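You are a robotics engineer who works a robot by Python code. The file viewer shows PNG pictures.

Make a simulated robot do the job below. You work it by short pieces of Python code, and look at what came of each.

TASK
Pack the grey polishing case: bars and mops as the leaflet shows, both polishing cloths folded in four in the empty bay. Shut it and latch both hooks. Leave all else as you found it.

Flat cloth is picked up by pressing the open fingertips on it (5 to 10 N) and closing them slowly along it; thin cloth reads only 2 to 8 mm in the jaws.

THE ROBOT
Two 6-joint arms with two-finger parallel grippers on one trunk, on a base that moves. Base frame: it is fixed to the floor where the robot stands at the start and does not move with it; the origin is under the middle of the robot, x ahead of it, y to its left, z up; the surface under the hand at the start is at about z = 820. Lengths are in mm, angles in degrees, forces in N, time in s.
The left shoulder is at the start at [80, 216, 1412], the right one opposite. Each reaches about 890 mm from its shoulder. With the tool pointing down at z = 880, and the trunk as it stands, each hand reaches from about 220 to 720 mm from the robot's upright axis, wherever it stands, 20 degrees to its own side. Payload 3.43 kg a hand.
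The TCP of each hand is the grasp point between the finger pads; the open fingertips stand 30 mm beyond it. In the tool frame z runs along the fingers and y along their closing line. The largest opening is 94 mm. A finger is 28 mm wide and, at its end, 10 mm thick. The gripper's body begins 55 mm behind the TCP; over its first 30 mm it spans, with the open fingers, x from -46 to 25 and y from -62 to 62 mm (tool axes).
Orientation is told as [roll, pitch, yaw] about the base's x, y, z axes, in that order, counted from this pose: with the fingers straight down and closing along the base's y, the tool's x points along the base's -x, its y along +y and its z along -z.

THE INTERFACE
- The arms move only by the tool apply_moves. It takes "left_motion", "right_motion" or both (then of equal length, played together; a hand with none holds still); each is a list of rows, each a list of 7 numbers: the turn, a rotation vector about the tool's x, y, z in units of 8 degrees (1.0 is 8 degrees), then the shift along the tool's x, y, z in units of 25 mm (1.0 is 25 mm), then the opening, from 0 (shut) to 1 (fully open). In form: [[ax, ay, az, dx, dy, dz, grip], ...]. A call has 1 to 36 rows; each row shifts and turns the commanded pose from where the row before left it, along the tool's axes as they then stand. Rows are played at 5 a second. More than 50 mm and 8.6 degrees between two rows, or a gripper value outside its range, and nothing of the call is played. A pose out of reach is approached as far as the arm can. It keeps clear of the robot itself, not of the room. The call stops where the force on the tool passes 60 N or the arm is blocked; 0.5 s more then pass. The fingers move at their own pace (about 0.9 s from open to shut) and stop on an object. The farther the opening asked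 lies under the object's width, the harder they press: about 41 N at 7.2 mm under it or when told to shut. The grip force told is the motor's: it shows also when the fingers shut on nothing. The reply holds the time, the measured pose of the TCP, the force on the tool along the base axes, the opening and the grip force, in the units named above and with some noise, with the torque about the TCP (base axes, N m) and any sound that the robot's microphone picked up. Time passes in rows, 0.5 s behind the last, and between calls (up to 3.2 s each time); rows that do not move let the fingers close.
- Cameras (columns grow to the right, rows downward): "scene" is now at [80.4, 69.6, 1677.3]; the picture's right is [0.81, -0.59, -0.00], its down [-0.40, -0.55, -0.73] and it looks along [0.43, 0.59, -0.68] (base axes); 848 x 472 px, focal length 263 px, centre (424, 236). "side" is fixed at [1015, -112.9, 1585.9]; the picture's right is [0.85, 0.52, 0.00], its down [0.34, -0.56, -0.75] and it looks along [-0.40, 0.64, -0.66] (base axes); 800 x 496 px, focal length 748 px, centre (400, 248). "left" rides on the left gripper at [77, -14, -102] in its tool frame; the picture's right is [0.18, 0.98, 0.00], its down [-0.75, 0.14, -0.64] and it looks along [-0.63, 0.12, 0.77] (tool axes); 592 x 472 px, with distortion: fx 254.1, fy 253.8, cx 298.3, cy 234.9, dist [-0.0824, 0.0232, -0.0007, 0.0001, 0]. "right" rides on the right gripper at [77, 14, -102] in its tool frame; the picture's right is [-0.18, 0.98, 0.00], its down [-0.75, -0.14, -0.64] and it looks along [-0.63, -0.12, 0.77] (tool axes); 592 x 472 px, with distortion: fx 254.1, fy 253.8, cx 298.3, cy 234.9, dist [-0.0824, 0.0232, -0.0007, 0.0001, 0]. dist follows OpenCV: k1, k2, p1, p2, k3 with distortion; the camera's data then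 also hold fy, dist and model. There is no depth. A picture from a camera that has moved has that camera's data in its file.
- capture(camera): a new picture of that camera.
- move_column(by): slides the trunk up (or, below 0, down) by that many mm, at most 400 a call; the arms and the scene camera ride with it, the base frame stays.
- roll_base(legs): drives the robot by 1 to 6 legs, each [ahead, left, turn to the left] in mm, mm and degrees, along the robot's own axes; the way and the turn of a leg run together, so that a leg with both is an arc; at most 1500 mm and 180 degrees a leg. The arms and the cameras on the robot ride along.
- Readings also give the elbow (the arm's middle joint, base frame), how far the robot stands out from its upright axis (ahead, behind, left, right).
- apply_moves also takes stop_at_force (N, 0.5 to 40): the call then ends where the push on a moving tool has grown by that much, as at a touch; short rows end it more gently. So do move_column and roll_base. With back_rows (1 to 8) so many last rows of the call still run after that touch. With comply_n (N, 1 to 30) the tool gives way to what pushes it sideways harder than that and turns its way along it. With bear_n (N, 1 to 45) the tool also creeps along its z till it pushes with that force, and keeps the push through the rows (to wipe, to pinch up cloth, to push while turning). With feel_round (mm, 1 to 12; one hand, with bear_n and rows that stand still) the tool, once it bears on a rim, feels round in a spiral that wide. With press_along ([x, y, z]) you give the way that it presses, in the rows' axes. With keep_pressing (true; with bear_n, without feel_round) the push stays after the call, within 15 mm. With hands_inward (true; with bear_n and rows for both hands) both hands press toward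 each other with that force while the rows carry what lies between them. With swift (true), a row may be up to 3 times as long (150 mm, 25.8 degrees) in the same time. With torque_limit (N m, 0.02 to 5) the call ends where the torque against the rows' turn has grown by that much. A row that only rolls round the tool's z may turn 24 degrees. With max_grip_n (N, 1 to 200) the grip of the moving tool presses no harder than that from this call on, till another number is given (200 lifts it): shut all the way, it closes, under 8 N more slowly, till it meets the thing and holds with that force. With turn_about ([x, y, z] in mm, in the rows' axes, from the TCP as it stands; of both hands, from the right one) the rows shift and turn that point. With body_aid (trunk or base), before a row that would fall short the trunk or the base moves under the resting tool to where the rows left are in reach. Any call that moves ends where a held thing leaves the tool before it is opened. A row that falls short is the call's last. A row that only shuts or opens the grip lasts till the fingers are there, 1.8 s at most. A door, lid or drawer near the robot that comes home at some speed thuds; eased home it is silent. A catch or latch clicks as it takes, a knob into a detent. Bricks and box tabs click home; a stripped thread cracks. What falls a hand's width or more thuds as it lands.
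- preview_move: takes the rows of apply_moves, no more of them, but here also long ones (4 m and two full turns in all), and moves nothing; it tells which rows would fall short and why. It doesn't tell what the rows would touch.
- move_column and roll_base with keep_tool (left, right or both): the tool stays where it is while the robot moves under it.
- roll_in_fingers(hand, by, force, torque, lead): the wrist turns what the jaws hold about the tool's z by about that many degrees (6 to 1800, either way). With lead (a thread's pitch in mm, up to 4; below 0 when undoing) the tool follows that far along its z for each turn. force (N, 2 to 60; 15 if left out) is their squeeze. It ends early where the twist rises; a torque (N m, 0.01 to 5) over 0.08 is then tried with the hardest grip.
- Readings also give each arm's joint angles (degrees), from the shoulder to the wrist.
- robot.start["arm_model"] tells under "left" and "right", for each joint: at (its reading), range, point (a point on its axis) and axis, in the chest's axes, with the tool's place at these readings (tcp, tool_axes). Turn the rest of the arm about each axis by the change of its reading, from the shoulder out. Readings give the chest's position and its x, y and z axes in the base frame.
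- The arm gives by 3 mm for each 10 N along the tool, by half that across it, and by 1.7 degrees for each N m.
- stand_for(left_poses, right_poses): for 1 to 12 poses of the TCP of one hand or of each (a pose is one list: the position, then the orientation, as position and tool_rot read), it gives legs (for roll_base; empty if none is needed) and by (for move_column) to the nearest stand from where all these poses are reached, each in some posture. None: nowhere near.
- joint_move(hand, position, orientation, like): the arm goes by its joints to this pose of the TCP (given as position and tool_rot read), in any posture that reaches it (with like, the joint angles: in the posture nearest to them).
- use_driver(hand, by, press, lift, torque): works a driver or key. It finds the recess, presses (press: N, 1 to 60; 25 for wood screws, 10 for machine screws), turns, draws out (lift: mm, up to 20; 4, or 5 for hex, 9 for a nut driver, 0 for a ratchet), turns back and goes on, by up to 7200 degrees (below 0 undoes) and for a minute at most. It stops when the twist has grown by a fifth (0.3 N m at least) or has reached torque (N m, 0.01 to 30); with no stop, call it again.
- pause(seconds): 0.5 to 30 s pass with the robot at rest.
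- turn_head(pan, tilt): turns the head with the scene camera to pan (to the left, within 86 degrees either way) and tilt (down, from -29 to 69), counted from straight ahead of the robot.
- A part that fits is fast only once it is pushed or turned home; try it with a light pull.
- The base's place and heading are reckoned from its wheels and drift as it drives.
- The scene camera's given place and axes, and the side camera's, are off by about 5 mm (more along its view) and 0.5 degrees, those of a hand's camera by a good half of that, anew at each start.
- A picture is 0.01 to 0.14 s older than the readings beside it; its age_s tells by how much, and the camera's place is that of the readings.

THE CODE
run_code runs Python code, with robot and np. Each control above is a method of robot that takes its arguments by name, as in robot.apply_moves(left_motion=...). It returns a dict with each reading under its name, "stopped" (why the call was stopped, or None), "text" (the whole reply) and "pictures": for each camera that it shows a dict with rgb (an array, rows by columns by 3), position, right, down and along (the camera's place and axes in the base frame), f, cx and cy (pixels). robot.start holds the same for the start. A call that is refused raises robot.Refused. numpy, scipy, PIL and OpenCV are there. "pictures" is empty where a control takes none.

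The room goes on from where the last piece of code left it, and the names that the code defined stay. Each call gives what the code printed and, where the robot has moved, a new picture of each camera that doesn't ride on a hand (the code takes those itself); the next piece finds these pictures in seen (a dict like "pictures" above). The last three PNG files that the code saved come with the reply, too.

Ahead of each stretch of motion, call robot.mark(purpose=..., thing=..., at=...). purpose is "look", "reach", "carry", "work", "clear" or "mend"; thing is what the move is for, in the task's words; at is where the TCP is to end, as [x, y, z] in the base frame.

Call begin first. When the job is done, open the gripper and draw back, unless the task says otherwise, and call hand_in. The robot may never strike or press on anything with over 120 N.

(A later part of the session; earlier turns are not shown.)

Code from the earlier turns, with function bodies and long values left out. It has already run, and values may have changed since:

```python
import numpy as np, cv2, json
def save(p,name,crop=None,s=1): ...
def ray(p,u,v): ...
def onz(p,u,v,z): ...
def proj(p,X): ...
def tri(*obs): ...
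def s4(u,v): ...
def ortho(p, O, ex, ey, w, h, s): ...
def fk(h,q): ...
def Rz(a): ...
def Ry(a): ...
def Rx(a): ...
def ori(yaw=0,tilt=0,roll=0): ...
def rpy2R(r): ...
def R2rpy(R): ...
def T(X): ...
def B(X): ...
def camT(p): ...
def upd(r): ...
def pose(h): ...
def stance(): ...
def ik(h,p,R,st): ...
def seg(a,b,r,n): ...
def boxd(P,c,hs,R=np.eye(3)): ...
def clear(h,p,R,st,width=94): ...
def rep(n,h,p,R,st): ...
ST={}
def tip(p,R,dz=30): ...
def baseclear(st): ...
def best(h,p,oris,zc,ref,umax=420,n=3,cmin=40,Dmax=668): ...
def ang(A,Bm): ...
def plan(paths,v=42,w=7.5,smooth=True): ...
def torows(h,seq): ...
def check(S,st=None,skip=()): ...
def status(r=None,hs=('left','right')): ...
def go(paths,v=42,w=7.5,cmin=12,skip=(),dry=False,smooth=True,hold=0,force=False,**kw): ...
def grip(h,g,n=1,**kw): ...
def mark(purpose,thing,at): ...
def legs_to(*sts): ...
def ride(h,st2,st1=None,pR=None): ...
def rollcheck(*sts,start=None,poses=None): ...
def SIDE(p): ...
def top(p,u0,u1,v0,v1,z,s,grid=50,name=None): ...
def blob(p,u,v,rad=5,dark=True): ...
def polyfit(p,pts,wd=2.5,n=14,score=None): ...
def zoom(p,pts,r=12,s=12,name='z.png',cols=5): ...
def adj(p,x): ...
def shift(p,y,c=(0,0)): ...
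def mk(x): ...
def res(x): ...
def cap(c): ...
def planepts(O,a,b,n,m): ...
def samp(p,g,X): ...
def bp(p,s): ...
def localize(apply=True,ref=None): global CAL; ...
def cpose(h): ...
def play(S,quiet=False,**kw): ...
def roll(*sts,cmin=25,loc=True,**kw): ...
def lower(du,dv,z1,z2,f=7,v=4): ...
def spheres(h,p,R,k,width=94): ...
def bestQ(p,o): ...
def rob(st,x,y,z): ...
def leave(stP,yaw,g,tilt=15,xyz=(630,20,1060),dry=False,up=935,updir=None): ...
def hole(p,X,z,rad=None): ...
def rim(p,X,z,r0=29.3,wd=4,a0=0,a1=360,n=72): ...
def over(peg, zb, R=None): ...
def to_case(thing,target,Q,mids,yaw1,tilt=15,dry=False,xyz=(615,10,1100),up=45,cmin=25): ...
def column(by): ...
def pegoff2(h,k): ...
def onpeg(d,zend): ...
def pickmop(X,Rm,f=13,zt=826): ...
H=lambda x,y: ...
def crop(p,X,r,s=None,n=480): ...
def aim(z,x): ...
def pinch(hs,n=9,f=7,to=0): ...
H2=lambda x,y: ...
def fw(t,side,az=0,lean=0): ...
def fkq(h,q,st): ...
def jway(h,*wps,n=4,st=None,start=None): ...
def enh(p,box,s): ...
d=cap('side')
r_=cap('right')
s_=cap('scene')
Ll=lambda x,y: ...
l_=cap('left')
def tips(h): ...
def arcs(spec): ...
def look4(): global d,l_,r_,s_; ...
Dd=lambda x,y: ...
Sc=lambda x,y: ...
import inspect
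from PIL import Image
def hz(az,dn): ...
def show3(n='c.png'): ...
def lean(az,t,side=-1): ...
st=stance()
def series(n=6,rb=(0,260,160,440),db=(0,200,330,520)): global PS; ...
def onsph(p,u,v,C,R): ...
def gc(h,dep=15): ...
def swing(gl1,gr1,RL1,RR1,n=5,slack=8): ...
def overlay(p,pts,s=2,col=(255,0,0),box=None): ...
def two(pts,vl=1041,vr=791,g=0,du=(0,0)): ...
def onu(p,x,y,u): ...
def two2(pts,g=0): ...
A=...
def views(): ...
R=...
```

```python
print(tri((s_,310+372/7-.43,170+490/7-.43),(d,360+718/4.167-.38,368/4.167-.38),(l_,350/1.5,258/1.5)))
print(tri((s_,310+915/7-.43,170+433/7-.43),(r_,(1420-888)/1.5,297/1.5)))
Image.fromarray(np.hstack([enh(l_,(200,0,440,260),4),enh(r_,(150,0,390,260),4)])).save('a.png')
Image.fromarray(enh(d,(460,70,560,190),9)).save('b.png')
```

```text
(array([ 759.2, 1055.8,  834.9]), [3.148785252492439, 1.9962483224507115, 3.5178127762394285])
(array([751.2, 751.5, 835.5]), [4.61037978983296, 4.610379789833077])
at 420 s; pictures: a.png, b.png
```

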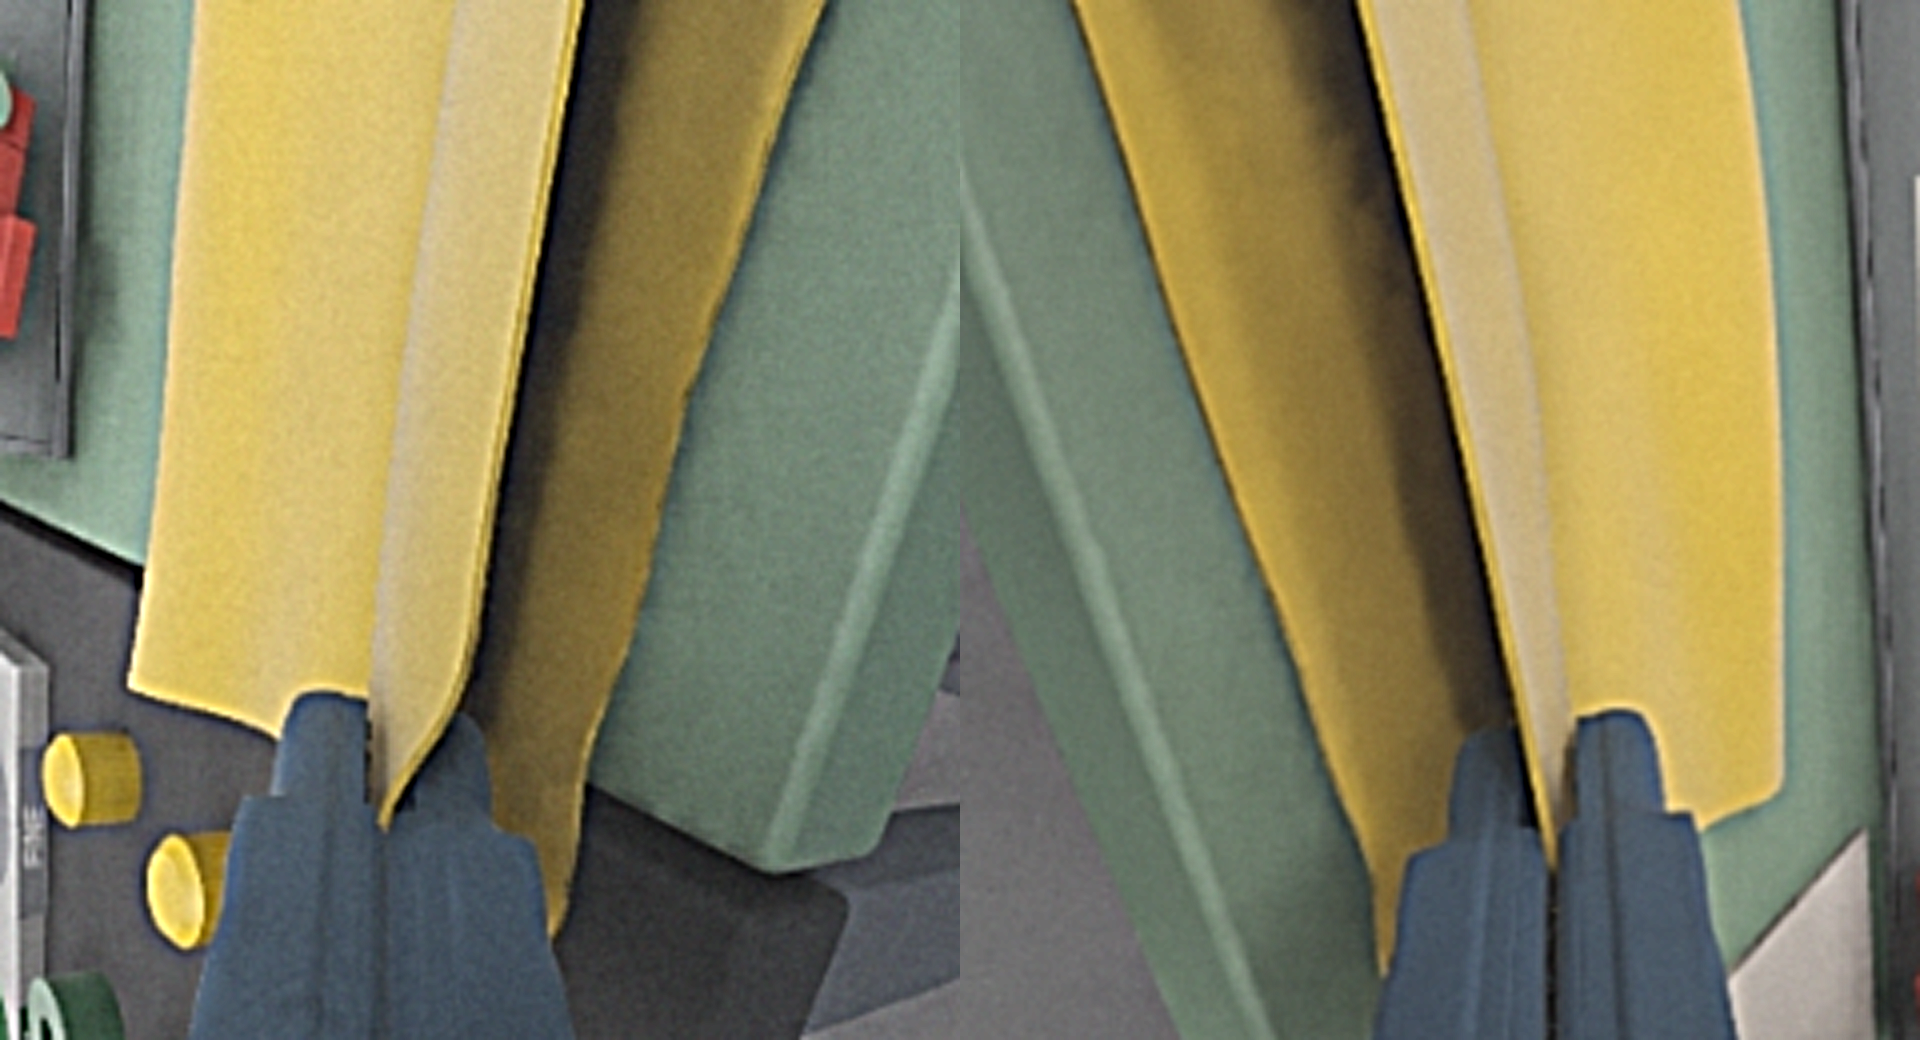

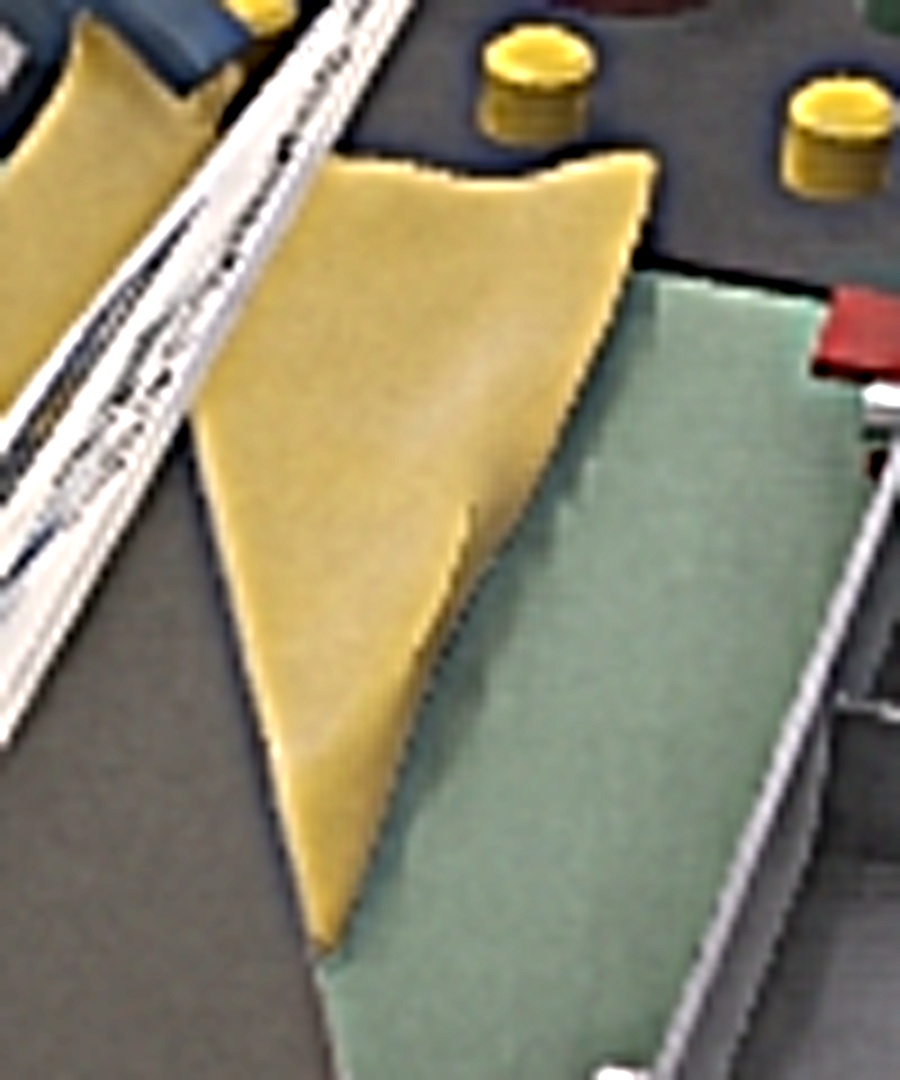

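```python
st=stance();S2=np.array([345,760,0,1412.])
Rv=aim((0,0,-1),(-1,0,0))
pl,Rl=cpose('left');pr,Rr=cpose('right')
up=np.array([0.54,0,0.84])
def rel(p,R): return [(p+np.array([-3,0,0])+up*2,R,0.1,3),(p+np.array([-5,0,0])+up*6,R,0.2,3),(p+np.array([-30,0,12]),R,0.2,10),(p+np.array([-70,0,30]),R,0.3,22)]
PLr=rob(st,350,145,935);PRr=rob(st,215,-340,985)
RRp=ori(-30,10)
print(PLr,PRr)
rep('Lp','left',PLr,Rv,st);rep('Rp','right',PRr,RRp,st)
for yw in (0,30,60,90): rep('Rp%d'%yw,'right',PRr,ori(-yw,10),st);print(ori(-yw,10)[:,0])
```

```text
[ 393.7 1051.5  935. ] [262.5 565.5 985. ]
Lp left ok D390 [ -15.  -10.    0.  123.    0. -113.   14.] [('leaflet', 371), ('leafsup', 471)]
Rp right ok D270 [  45.  -31.    0.  146.    3. -106.  -14.] [('leaflet', 354), ('leafsup', 424)]
Rp0 right ok D276 [  51.  -29.    0.  145.    8. -110.  -47.] [('leaflet', 378), ('leafsup', 445)]
[-1.   0.  -0.2]
Rp30 right ok D270 [  45.  -31.    0.  146.    3. -106.  -14.] [('leaflet', 354), ('leafsup', 424)]
[-0.9  0.5 -0.2]
Rp60 right ok D271 [  38.  -30.    0.  146.   -4. -107.   21.] [('leaflet', 339), ('leafsup', 409)]
[-0.5  0.9 -0.2]
Rp90 right ok D278 [  33.  -28.    0.  145.   -9. -111.   53.] [('leaflet', 336), ('leafsup', 407)]
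[-0.   1.  -0.2]
at 420 s; pictures: none, as the robot has not moved
```

```python
PRr=rob(st,230,-390,955);RRp=ori(-30,10);rep('Rp','right',PRr,RRp,st)
PLr=rob(st,350,145,925)
a=rel(pl,Rl);b=rel(pr,Rr)
A={'left':a+jway('left',(PLr,Rv,0.75),n=4,start=a[-1]),'right':b+jway('right',(PRr,RRp,0.6),n=4,start=b[-1])}
go(A,dry=True)
print(rollcheck(S2,poses={'left':(PLr,Rv),'right':(PRr,RRp)}))
```

```text
Rp right ok D323 [  53.  -23.    0.  137.    4. -104.  -21.] [('leaflet', 329), ('leafsup', 404)]
check {'left': {'rows': 23, 'clear': (284, 'leaflet2', 1), 'D': 562, 'bad': []}, 'right': {'rows': 23, 'clear': (56, 'leaflet', 0), 'D': 561, 'bad': []}, 'arms': 100}
{'base': 38, 'left': (130, 'leaflet'), 'right': (87, 'leaflet')}
at 420 s; pictures: none, as the robot has not moved
```

```python
mark('clear','yellow polishing cloth',PLr)
go(A)
look4()
Image.fromarray(s_['rgb'][170:310,310:510]).resize((1400,980),Image.LANCZOS).save('a.png')
Image.fromarray(d['rgb'][0:240,360:600]).resize((1000,1000),Image.LANCZOS).save('b.png')
top(s_,580,860,720,1120,828,3,name='c.png');
```

```text
left [ 468.8 1034.8  891.2] [-17.9 -13.   30.6] w 54.3 g 0.0 F [-0.3 -1.4  1.5]
right [427.4 558.2 914. ] [ 17.6 -23.3 -53.8] w 45.2 g 0.1 F [ 3.7 -0.2 -2.1]
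t 423.5 stopped None stance [  44.4  903.9    0.4 1412.3]
  > right hand out of reach, approached as far as the arm can: row 17 (row 17: the arm would meet the robot's body; short by 10.0 mm and 2.0 degrees)
  > left joints allow a turn about the tool's z of: [210.0, -130.0]
  > right joints allow a turn about the tool's z of: [140.0, -190.0]
  > stops so far: 1
at 424 s; pictures: scene, side, a.png, b.png, c.png
```

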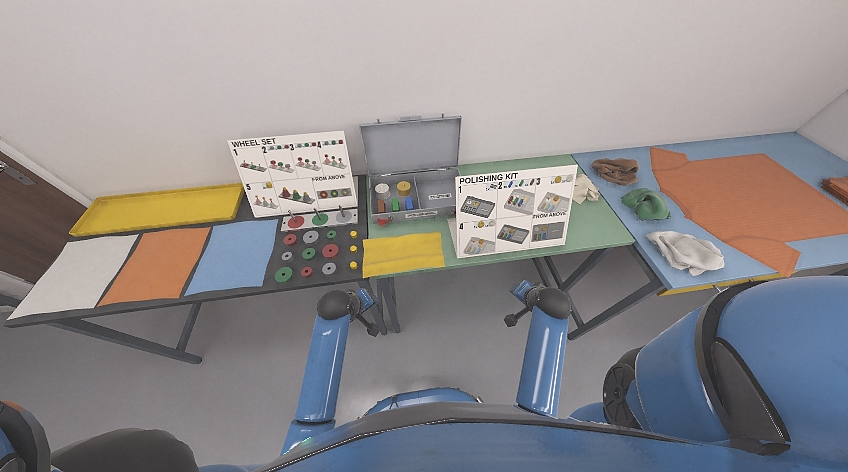

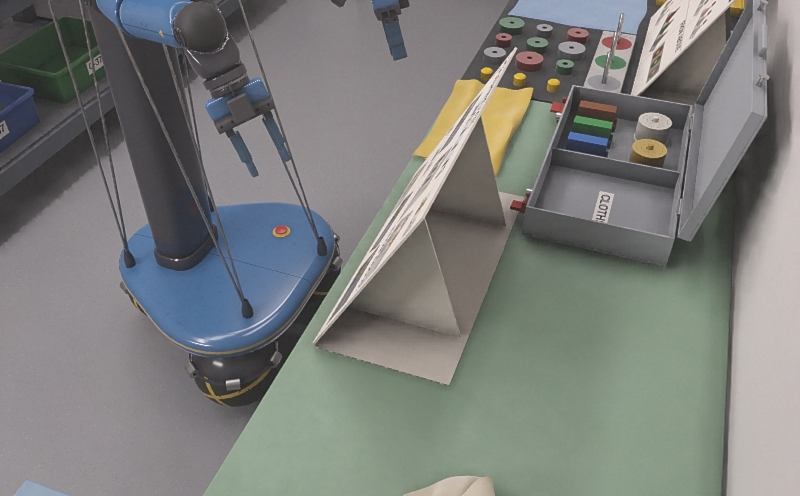

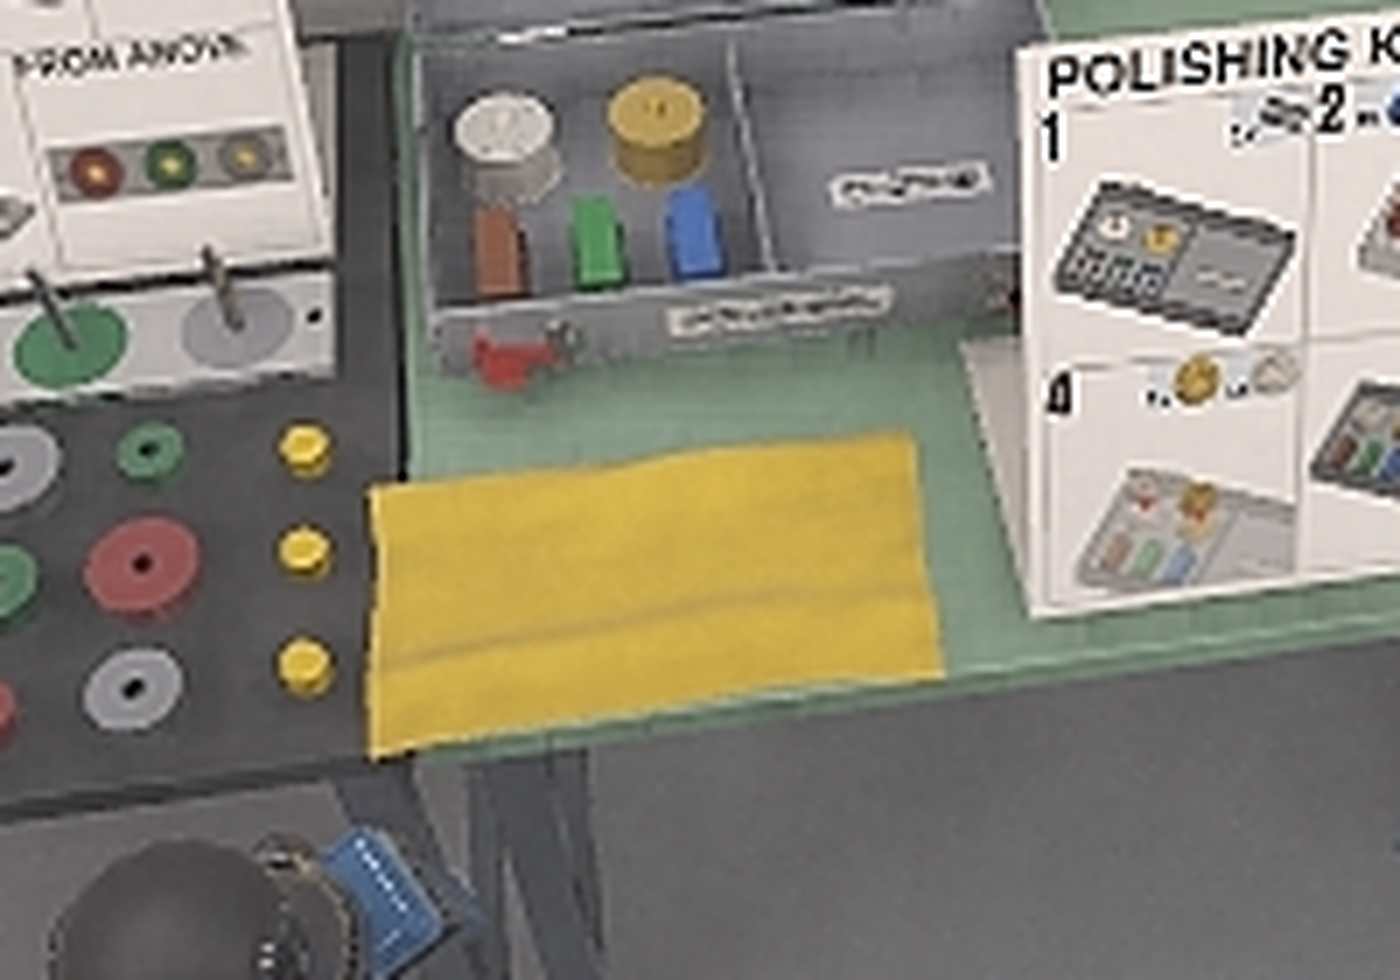

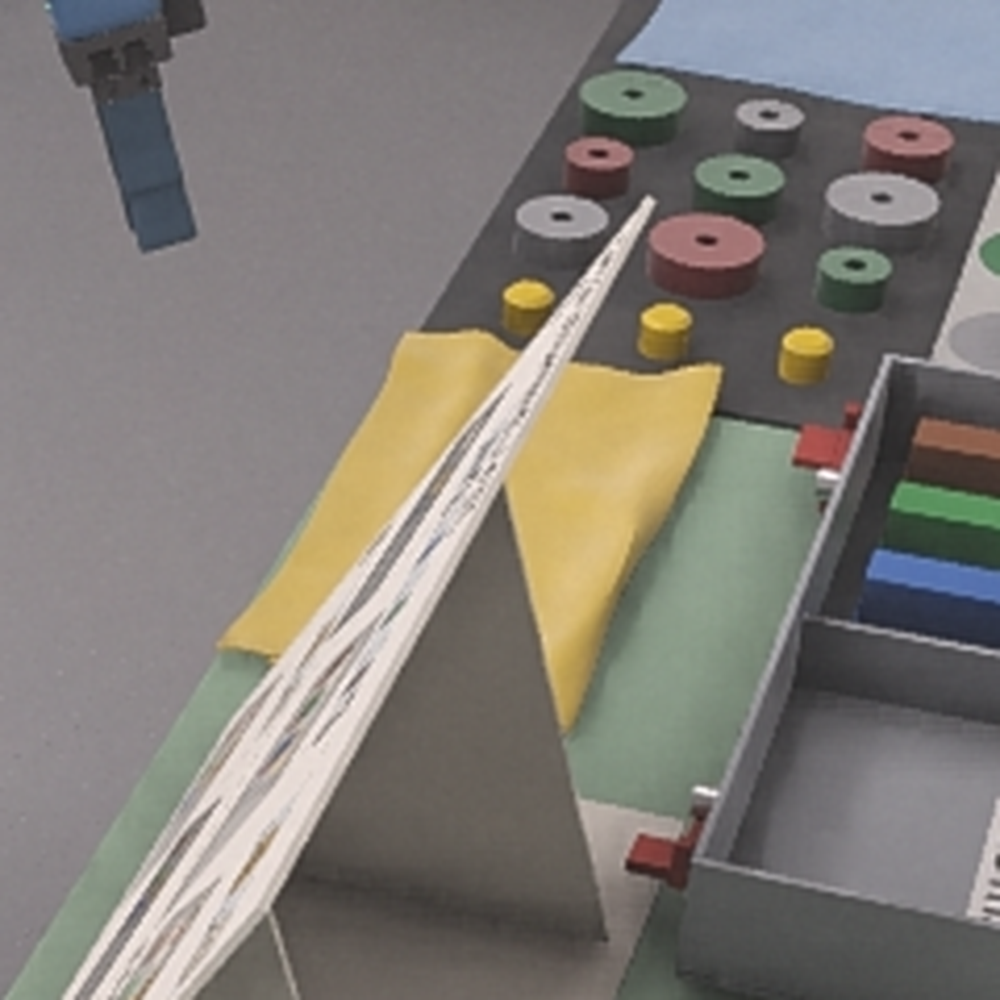

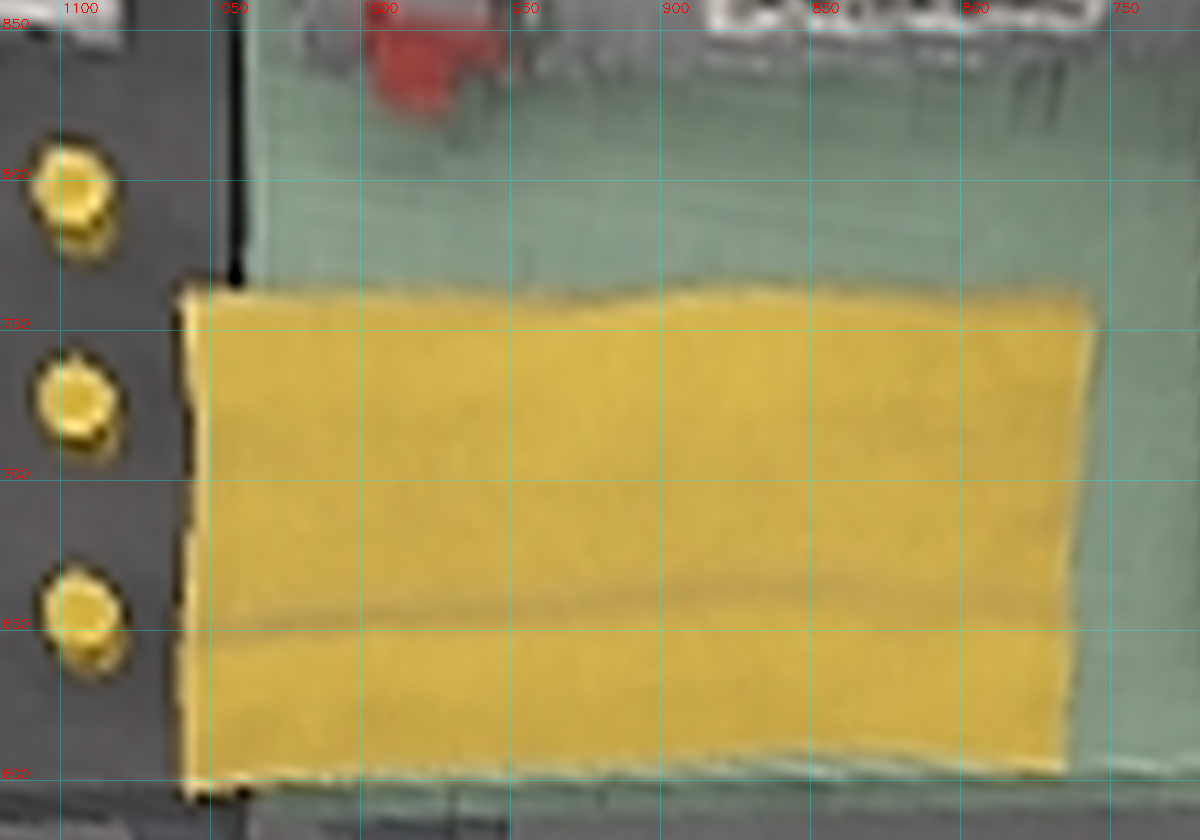

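```python
st=stance()
PRr=rob(st,470,-340,1185);RRp=ori(-20,58);rep('Rp','right',PRr,RRp,st)
A={'left':jway('left',(PLr,Rv,0.8),n=4),'right':jway('right',(PRr,RRp,0.6),n=4)}
go(A,dry=True)
print(rollcheck(S2,poses={'left':(PLr,Rv),'right':(PRr,RRp)}))
S=plan(A);print(type(S),S.keys() if hasattr(S,'keys') else len(S))
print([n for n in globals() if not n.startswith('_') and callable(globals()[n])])
```

```text
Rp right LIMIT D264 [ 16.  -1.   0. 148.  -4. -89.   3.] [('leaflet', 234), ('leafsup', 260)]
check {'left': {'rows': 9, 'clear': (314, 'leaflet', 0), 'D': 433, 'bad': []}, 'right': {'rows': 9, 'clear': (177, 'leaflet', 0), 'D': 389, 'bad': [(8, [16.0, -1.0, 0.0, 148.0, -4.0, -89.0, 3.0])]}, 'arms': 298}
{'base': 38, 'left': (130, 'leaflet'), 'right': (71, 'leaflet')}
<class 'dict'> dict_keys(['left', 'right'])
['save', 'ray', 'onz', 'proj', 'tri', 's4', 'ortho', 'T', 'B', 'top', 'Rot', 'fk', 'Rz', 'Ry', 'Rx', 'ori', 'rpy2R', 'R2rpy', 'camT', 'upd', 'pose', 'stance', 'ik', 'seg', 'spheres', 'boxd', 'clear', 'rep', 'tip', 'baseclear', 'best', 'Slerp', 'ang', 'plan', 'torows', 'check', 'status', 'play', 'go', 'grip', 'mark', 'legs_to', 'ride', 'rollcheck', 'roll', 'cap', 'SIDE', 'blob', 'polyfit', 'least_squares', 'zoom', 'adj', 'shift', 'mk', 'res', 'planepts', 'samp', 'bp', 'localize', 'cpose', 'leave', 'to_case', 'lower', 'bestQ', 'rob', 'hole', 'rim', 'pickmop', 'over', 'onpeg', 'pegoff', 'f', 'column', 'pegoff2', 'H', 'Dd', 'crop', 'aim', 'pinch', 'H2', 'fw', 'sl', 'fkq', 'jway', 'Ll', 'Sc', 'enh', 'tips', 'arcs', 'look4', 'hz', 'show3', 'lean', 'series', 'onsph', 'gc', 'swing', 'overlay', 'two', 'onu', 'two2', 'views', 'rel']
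at 424 s; pictures: none, as the robot has not moved
```

```python
PRr=rob(st,520,-340,1185);RRp=ori(-20,58);rep('Rp','right',PRr,RRp,st)
A={'left':jway('left',(PLr,Rv,0.8),n=4),'right':jway('right',(PRr,RRp,0.6),n=4)}
go(A,dry=True)
print(rollcheck(S2,poses={'left':(PLr,Rv),'right':(PRr,RRp)}))
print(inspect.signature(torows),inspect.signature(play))
S=plan(A);print(S['left'][0])
```

```text
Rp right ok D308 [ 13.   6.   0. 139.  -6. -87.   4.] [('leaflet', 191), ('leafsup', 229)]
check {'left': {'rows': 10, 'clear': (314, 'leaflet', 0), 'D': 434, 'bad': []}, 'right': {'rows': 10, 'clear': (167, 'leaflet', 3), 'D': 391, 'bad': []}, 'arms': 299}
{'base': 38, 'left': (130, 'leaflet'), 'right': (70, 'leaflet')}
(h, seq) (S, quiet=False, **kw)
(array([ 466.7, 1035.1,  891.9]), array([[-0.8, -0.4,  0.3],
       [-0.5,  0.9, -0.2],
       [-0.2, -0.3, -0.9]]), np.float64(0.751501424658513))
at 424 s; pictures: none, as the robot has not moved
```

```python
def pv(A,**kw):
    S=plan(A,**kw);r=robot.preview_move(**{h+'_motion':torows(h,S[h]) for h in S});return r['text']
t=pv(A);print(t[:600])
```

```text
every row is in reach
at 424 s; pictures: scene, side
```

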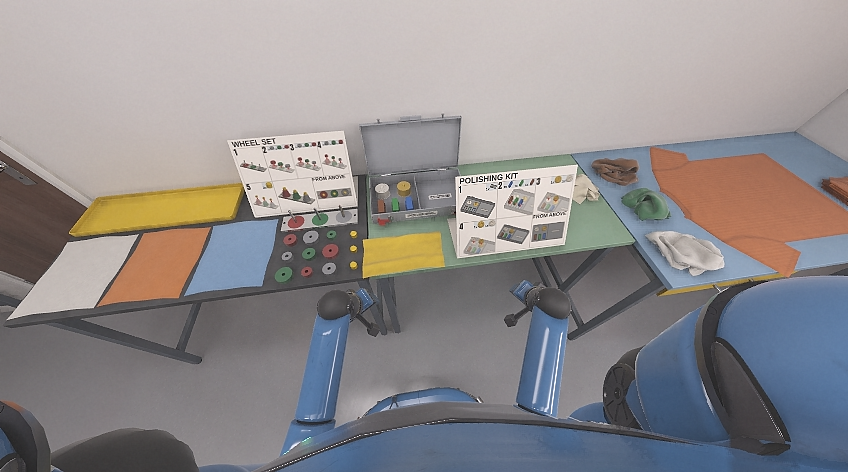

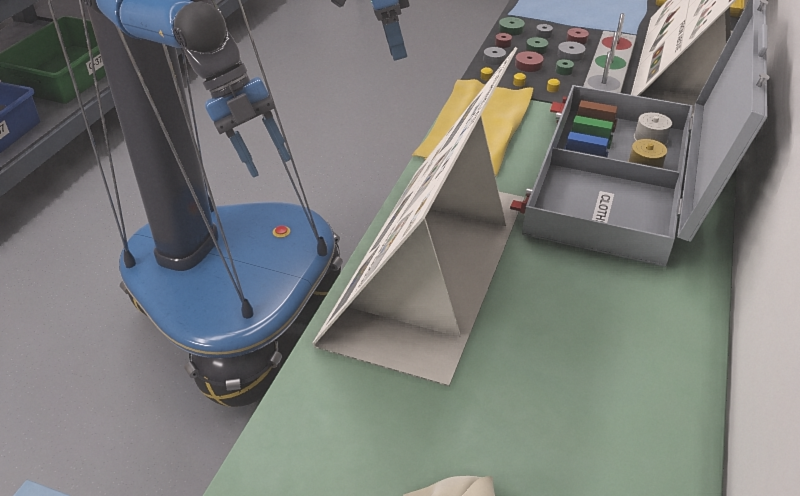

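```python
mark('reach','yellow polishing cloth, middle of the half-folded strip',np.array([690,905,925.]))
go(A)
roll(S2)
look4()
Image.fromarray(l_['rgb']).resize((1184,944),Image.LANCZOS).save('a.png')
top(l_,580,860,720,1120,828,3,name='c.png');
```

```text
left [ 394.5 1051.1  924.9] [0.1 0.2 0. ] w 74.9 g 0.0 F [-0.4 -0.3  0.4]
right [ 568.   566.4 1185.3] [  0.8 -57.9 -20.9] w 56.3 g 0.0 F [ 1.2 -1.3 -4.9]
t 426.0 stopped None stance [  44.6  903.8    0.4 1412.3]
  > left joints allow a turn about the tool's z of: [180.0, -150.0]
  > right joints allow a turn about the tool's z of: [160.0, -170.0]
  > stops so far: 1
rollcheck {'base': 38, 'left': (130, 'leaflet'), 'right': (70, 'leaflet')}
drift [-6.35, 1.57, -0.38] corr 0.81
left [701.4 906.1 924.7] [ 0.1  0.2 -0.1] w 74.9 g 0.1 F [-1.1 -0.3  0.8]
right [ 873.4  420.6 1184.6] [ -0.1 -57.9 -20.4] w 56.3 g 0.0 F [ 1.9 -1.7 -2.5]
t 429.5 stopped None stance [ 351.3  759.4    0.3 1412.3]
  > stops so far: 1
at 429 s; pictures: scene, side, a.png, c.png
```

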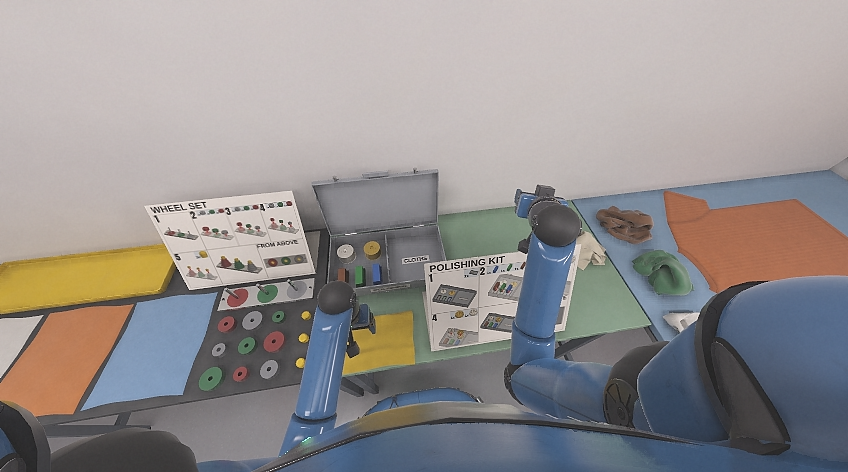

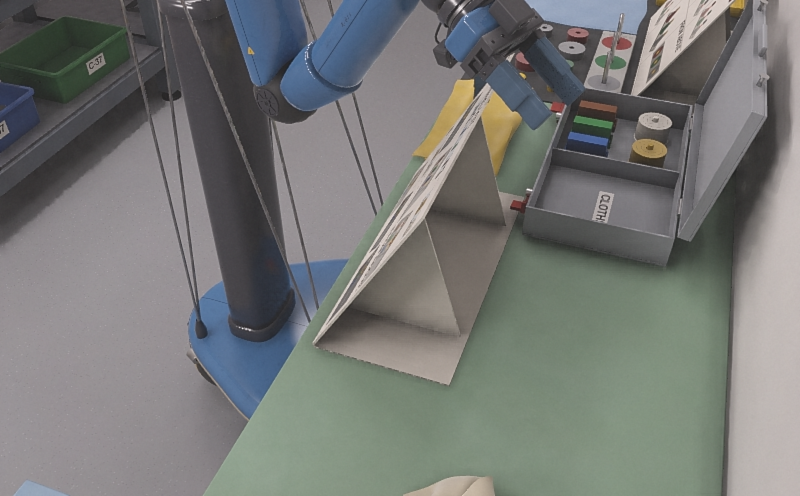

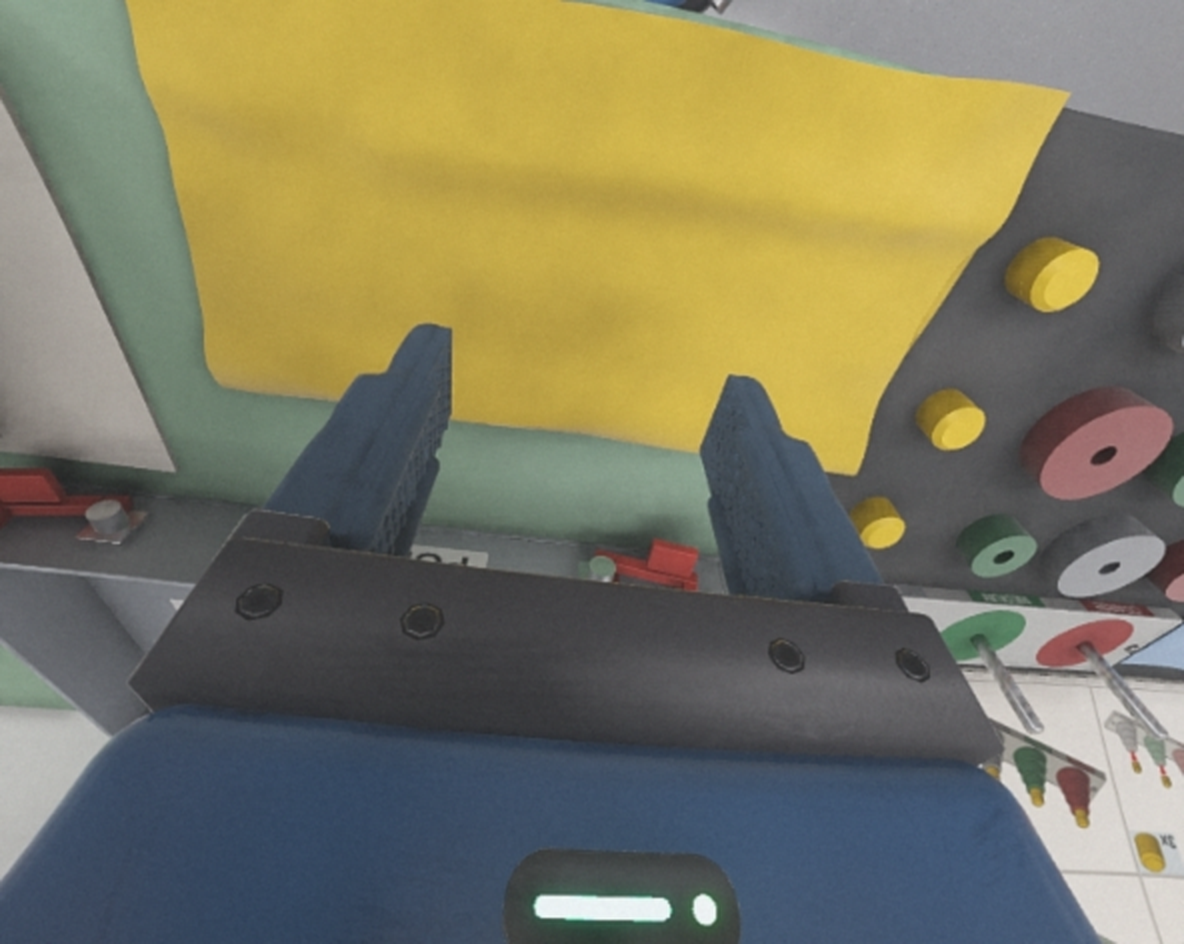

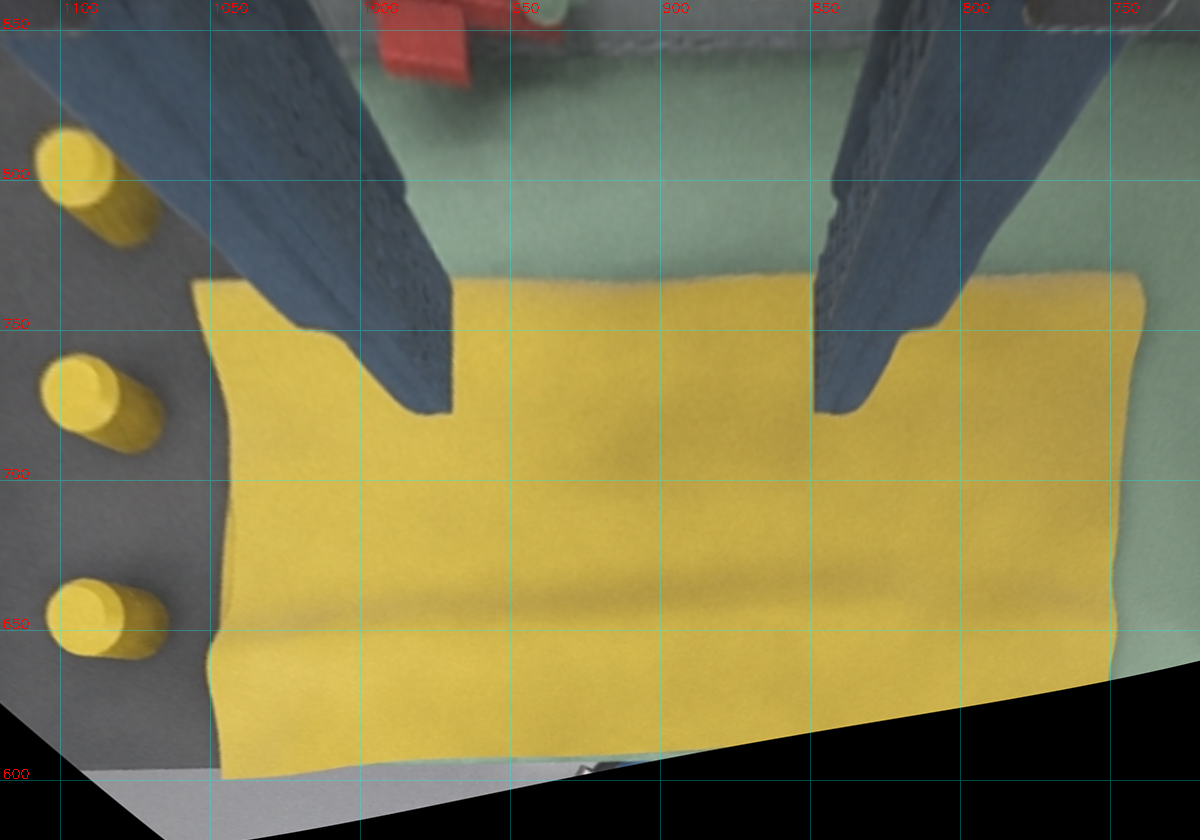

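```python
P=np.array([693,897,858.])
mark('reach','yellow polishing cloth, middle of the half-folded strip',P)
go({'left':[(P+[0,0,22],Rv,0.65,25),(P,Rv,0.65,10)]})
r=pinch(['left'],n=11,f=8)
look4()
Image.fromarray(l_['rgb']).resize((1184,944),Image.LANCZOS).save('a.png')
Image.fromarray(enh(s_,(290,280,440,400),8)).save('b.png')
```

```text
left [692.2 897.5 858.2] [ 0.1 -0.1  0. ] w 61.0 g 0.0 F [-0.5 -0.3  0.9]
t 431.1 stopped None stance [ 350.3  759.7    0.3 1412.3]
  > left joints allow a turn about the tool's z of: [180.0, -150.0]
  > stops so far: 1
left [692.7 896.7 852.4] [-0.2 -0.1 -0.1] w 8.5 g 37.7 F [-0.6 -2.   6.5]
t 441.1 stopped None stance [ 350.2  759.2    0.3 1412.3]
  > left joints allow a turn about the tool's z of: [180.0, -150.0]
  > stops so far: 1
at 441 s; pictures: scene, side, a.png, b.png
```

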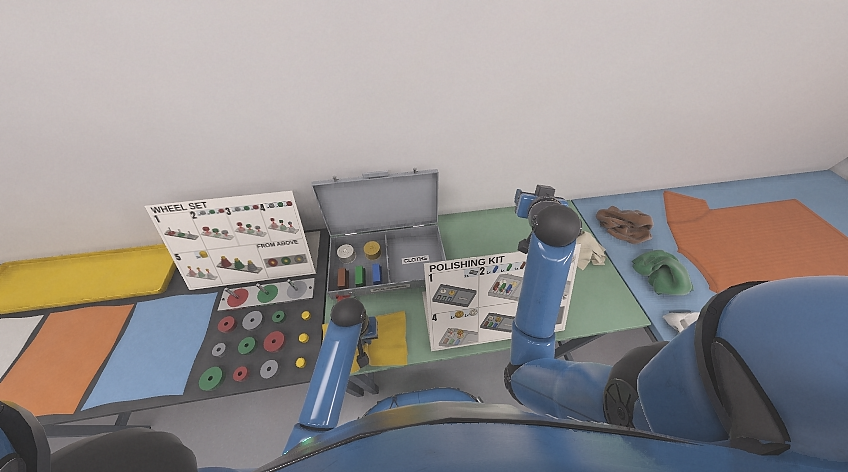

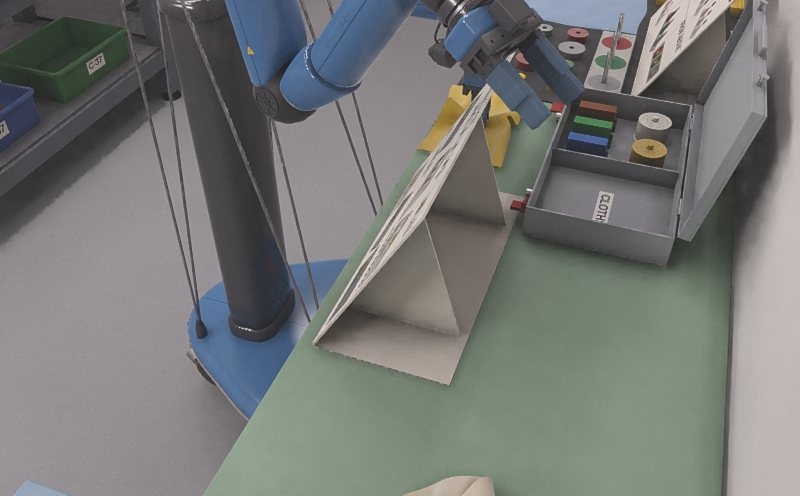

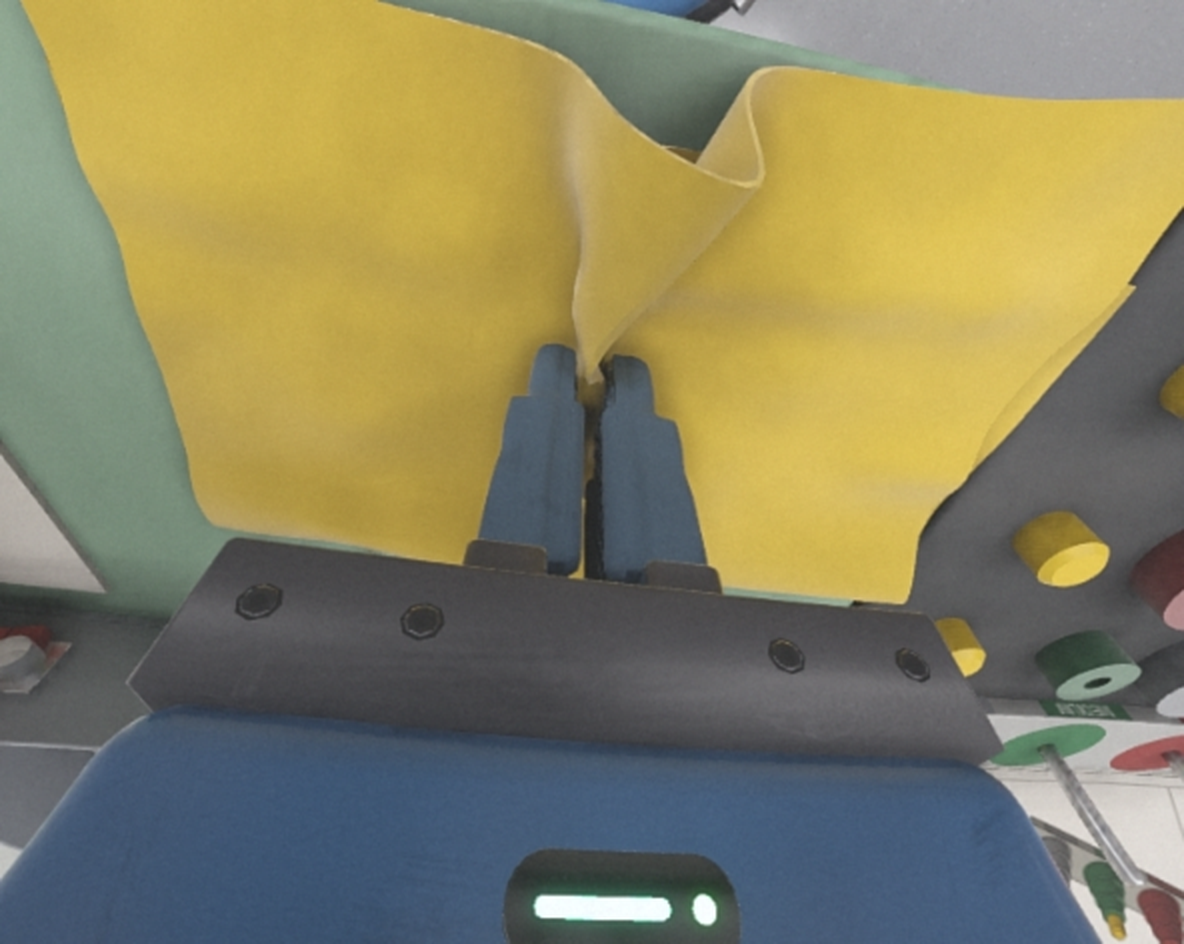

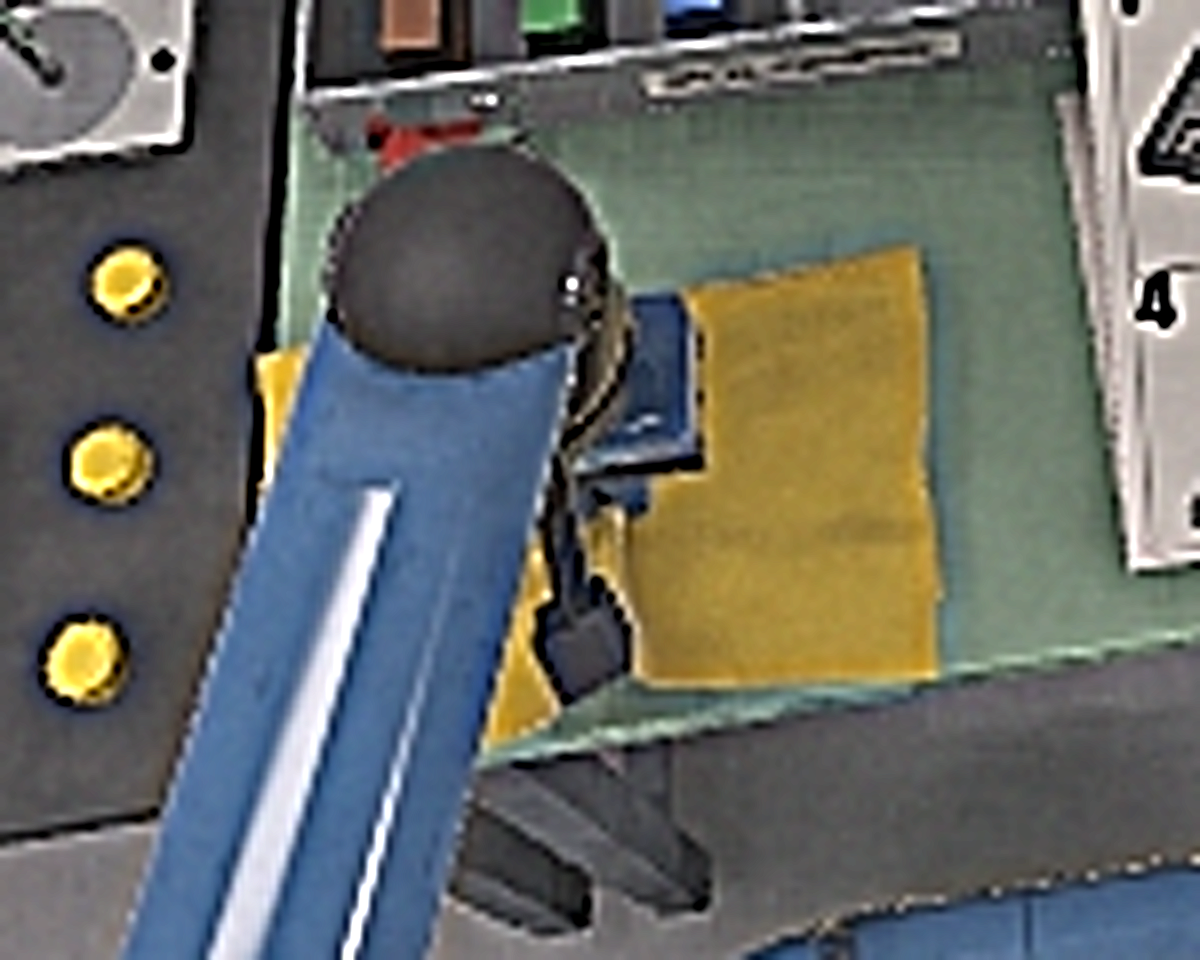

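```python
p,R=cpose('left')
P=np.array([693,897,852+85.])
mark('work','yellow polishing cloth, second fold',P)
go({'left':[(np.array([693,897,875.]),Rv,0,7),(P,Rv,0,12)]})
look4()
Image.fromarray(l_['rgb']).resize((1184,944),Image.LANCZOS).save('a.png')
Image.fromarray(enh(s_,(290,280,440,400),8)).save('b.png')
Image.fromarray(enh(d,(400,30,560,190),6)).save('c.png')
```

```text
left [692.7 897.5 935.1] [-0.1  0.  -0.1] w 6.6 g 29.2 F [ 0.6 -0.2  0.8]
t 443.6 stopped None stance [ 350.5  759.7    0.3 1412.3]
  > left joints allow a turn about the tool's z of: [180.0, -150.0]
  > stops so far: 1
at 444 s; pictures: scene, side, a.png, b.png, c.png
```

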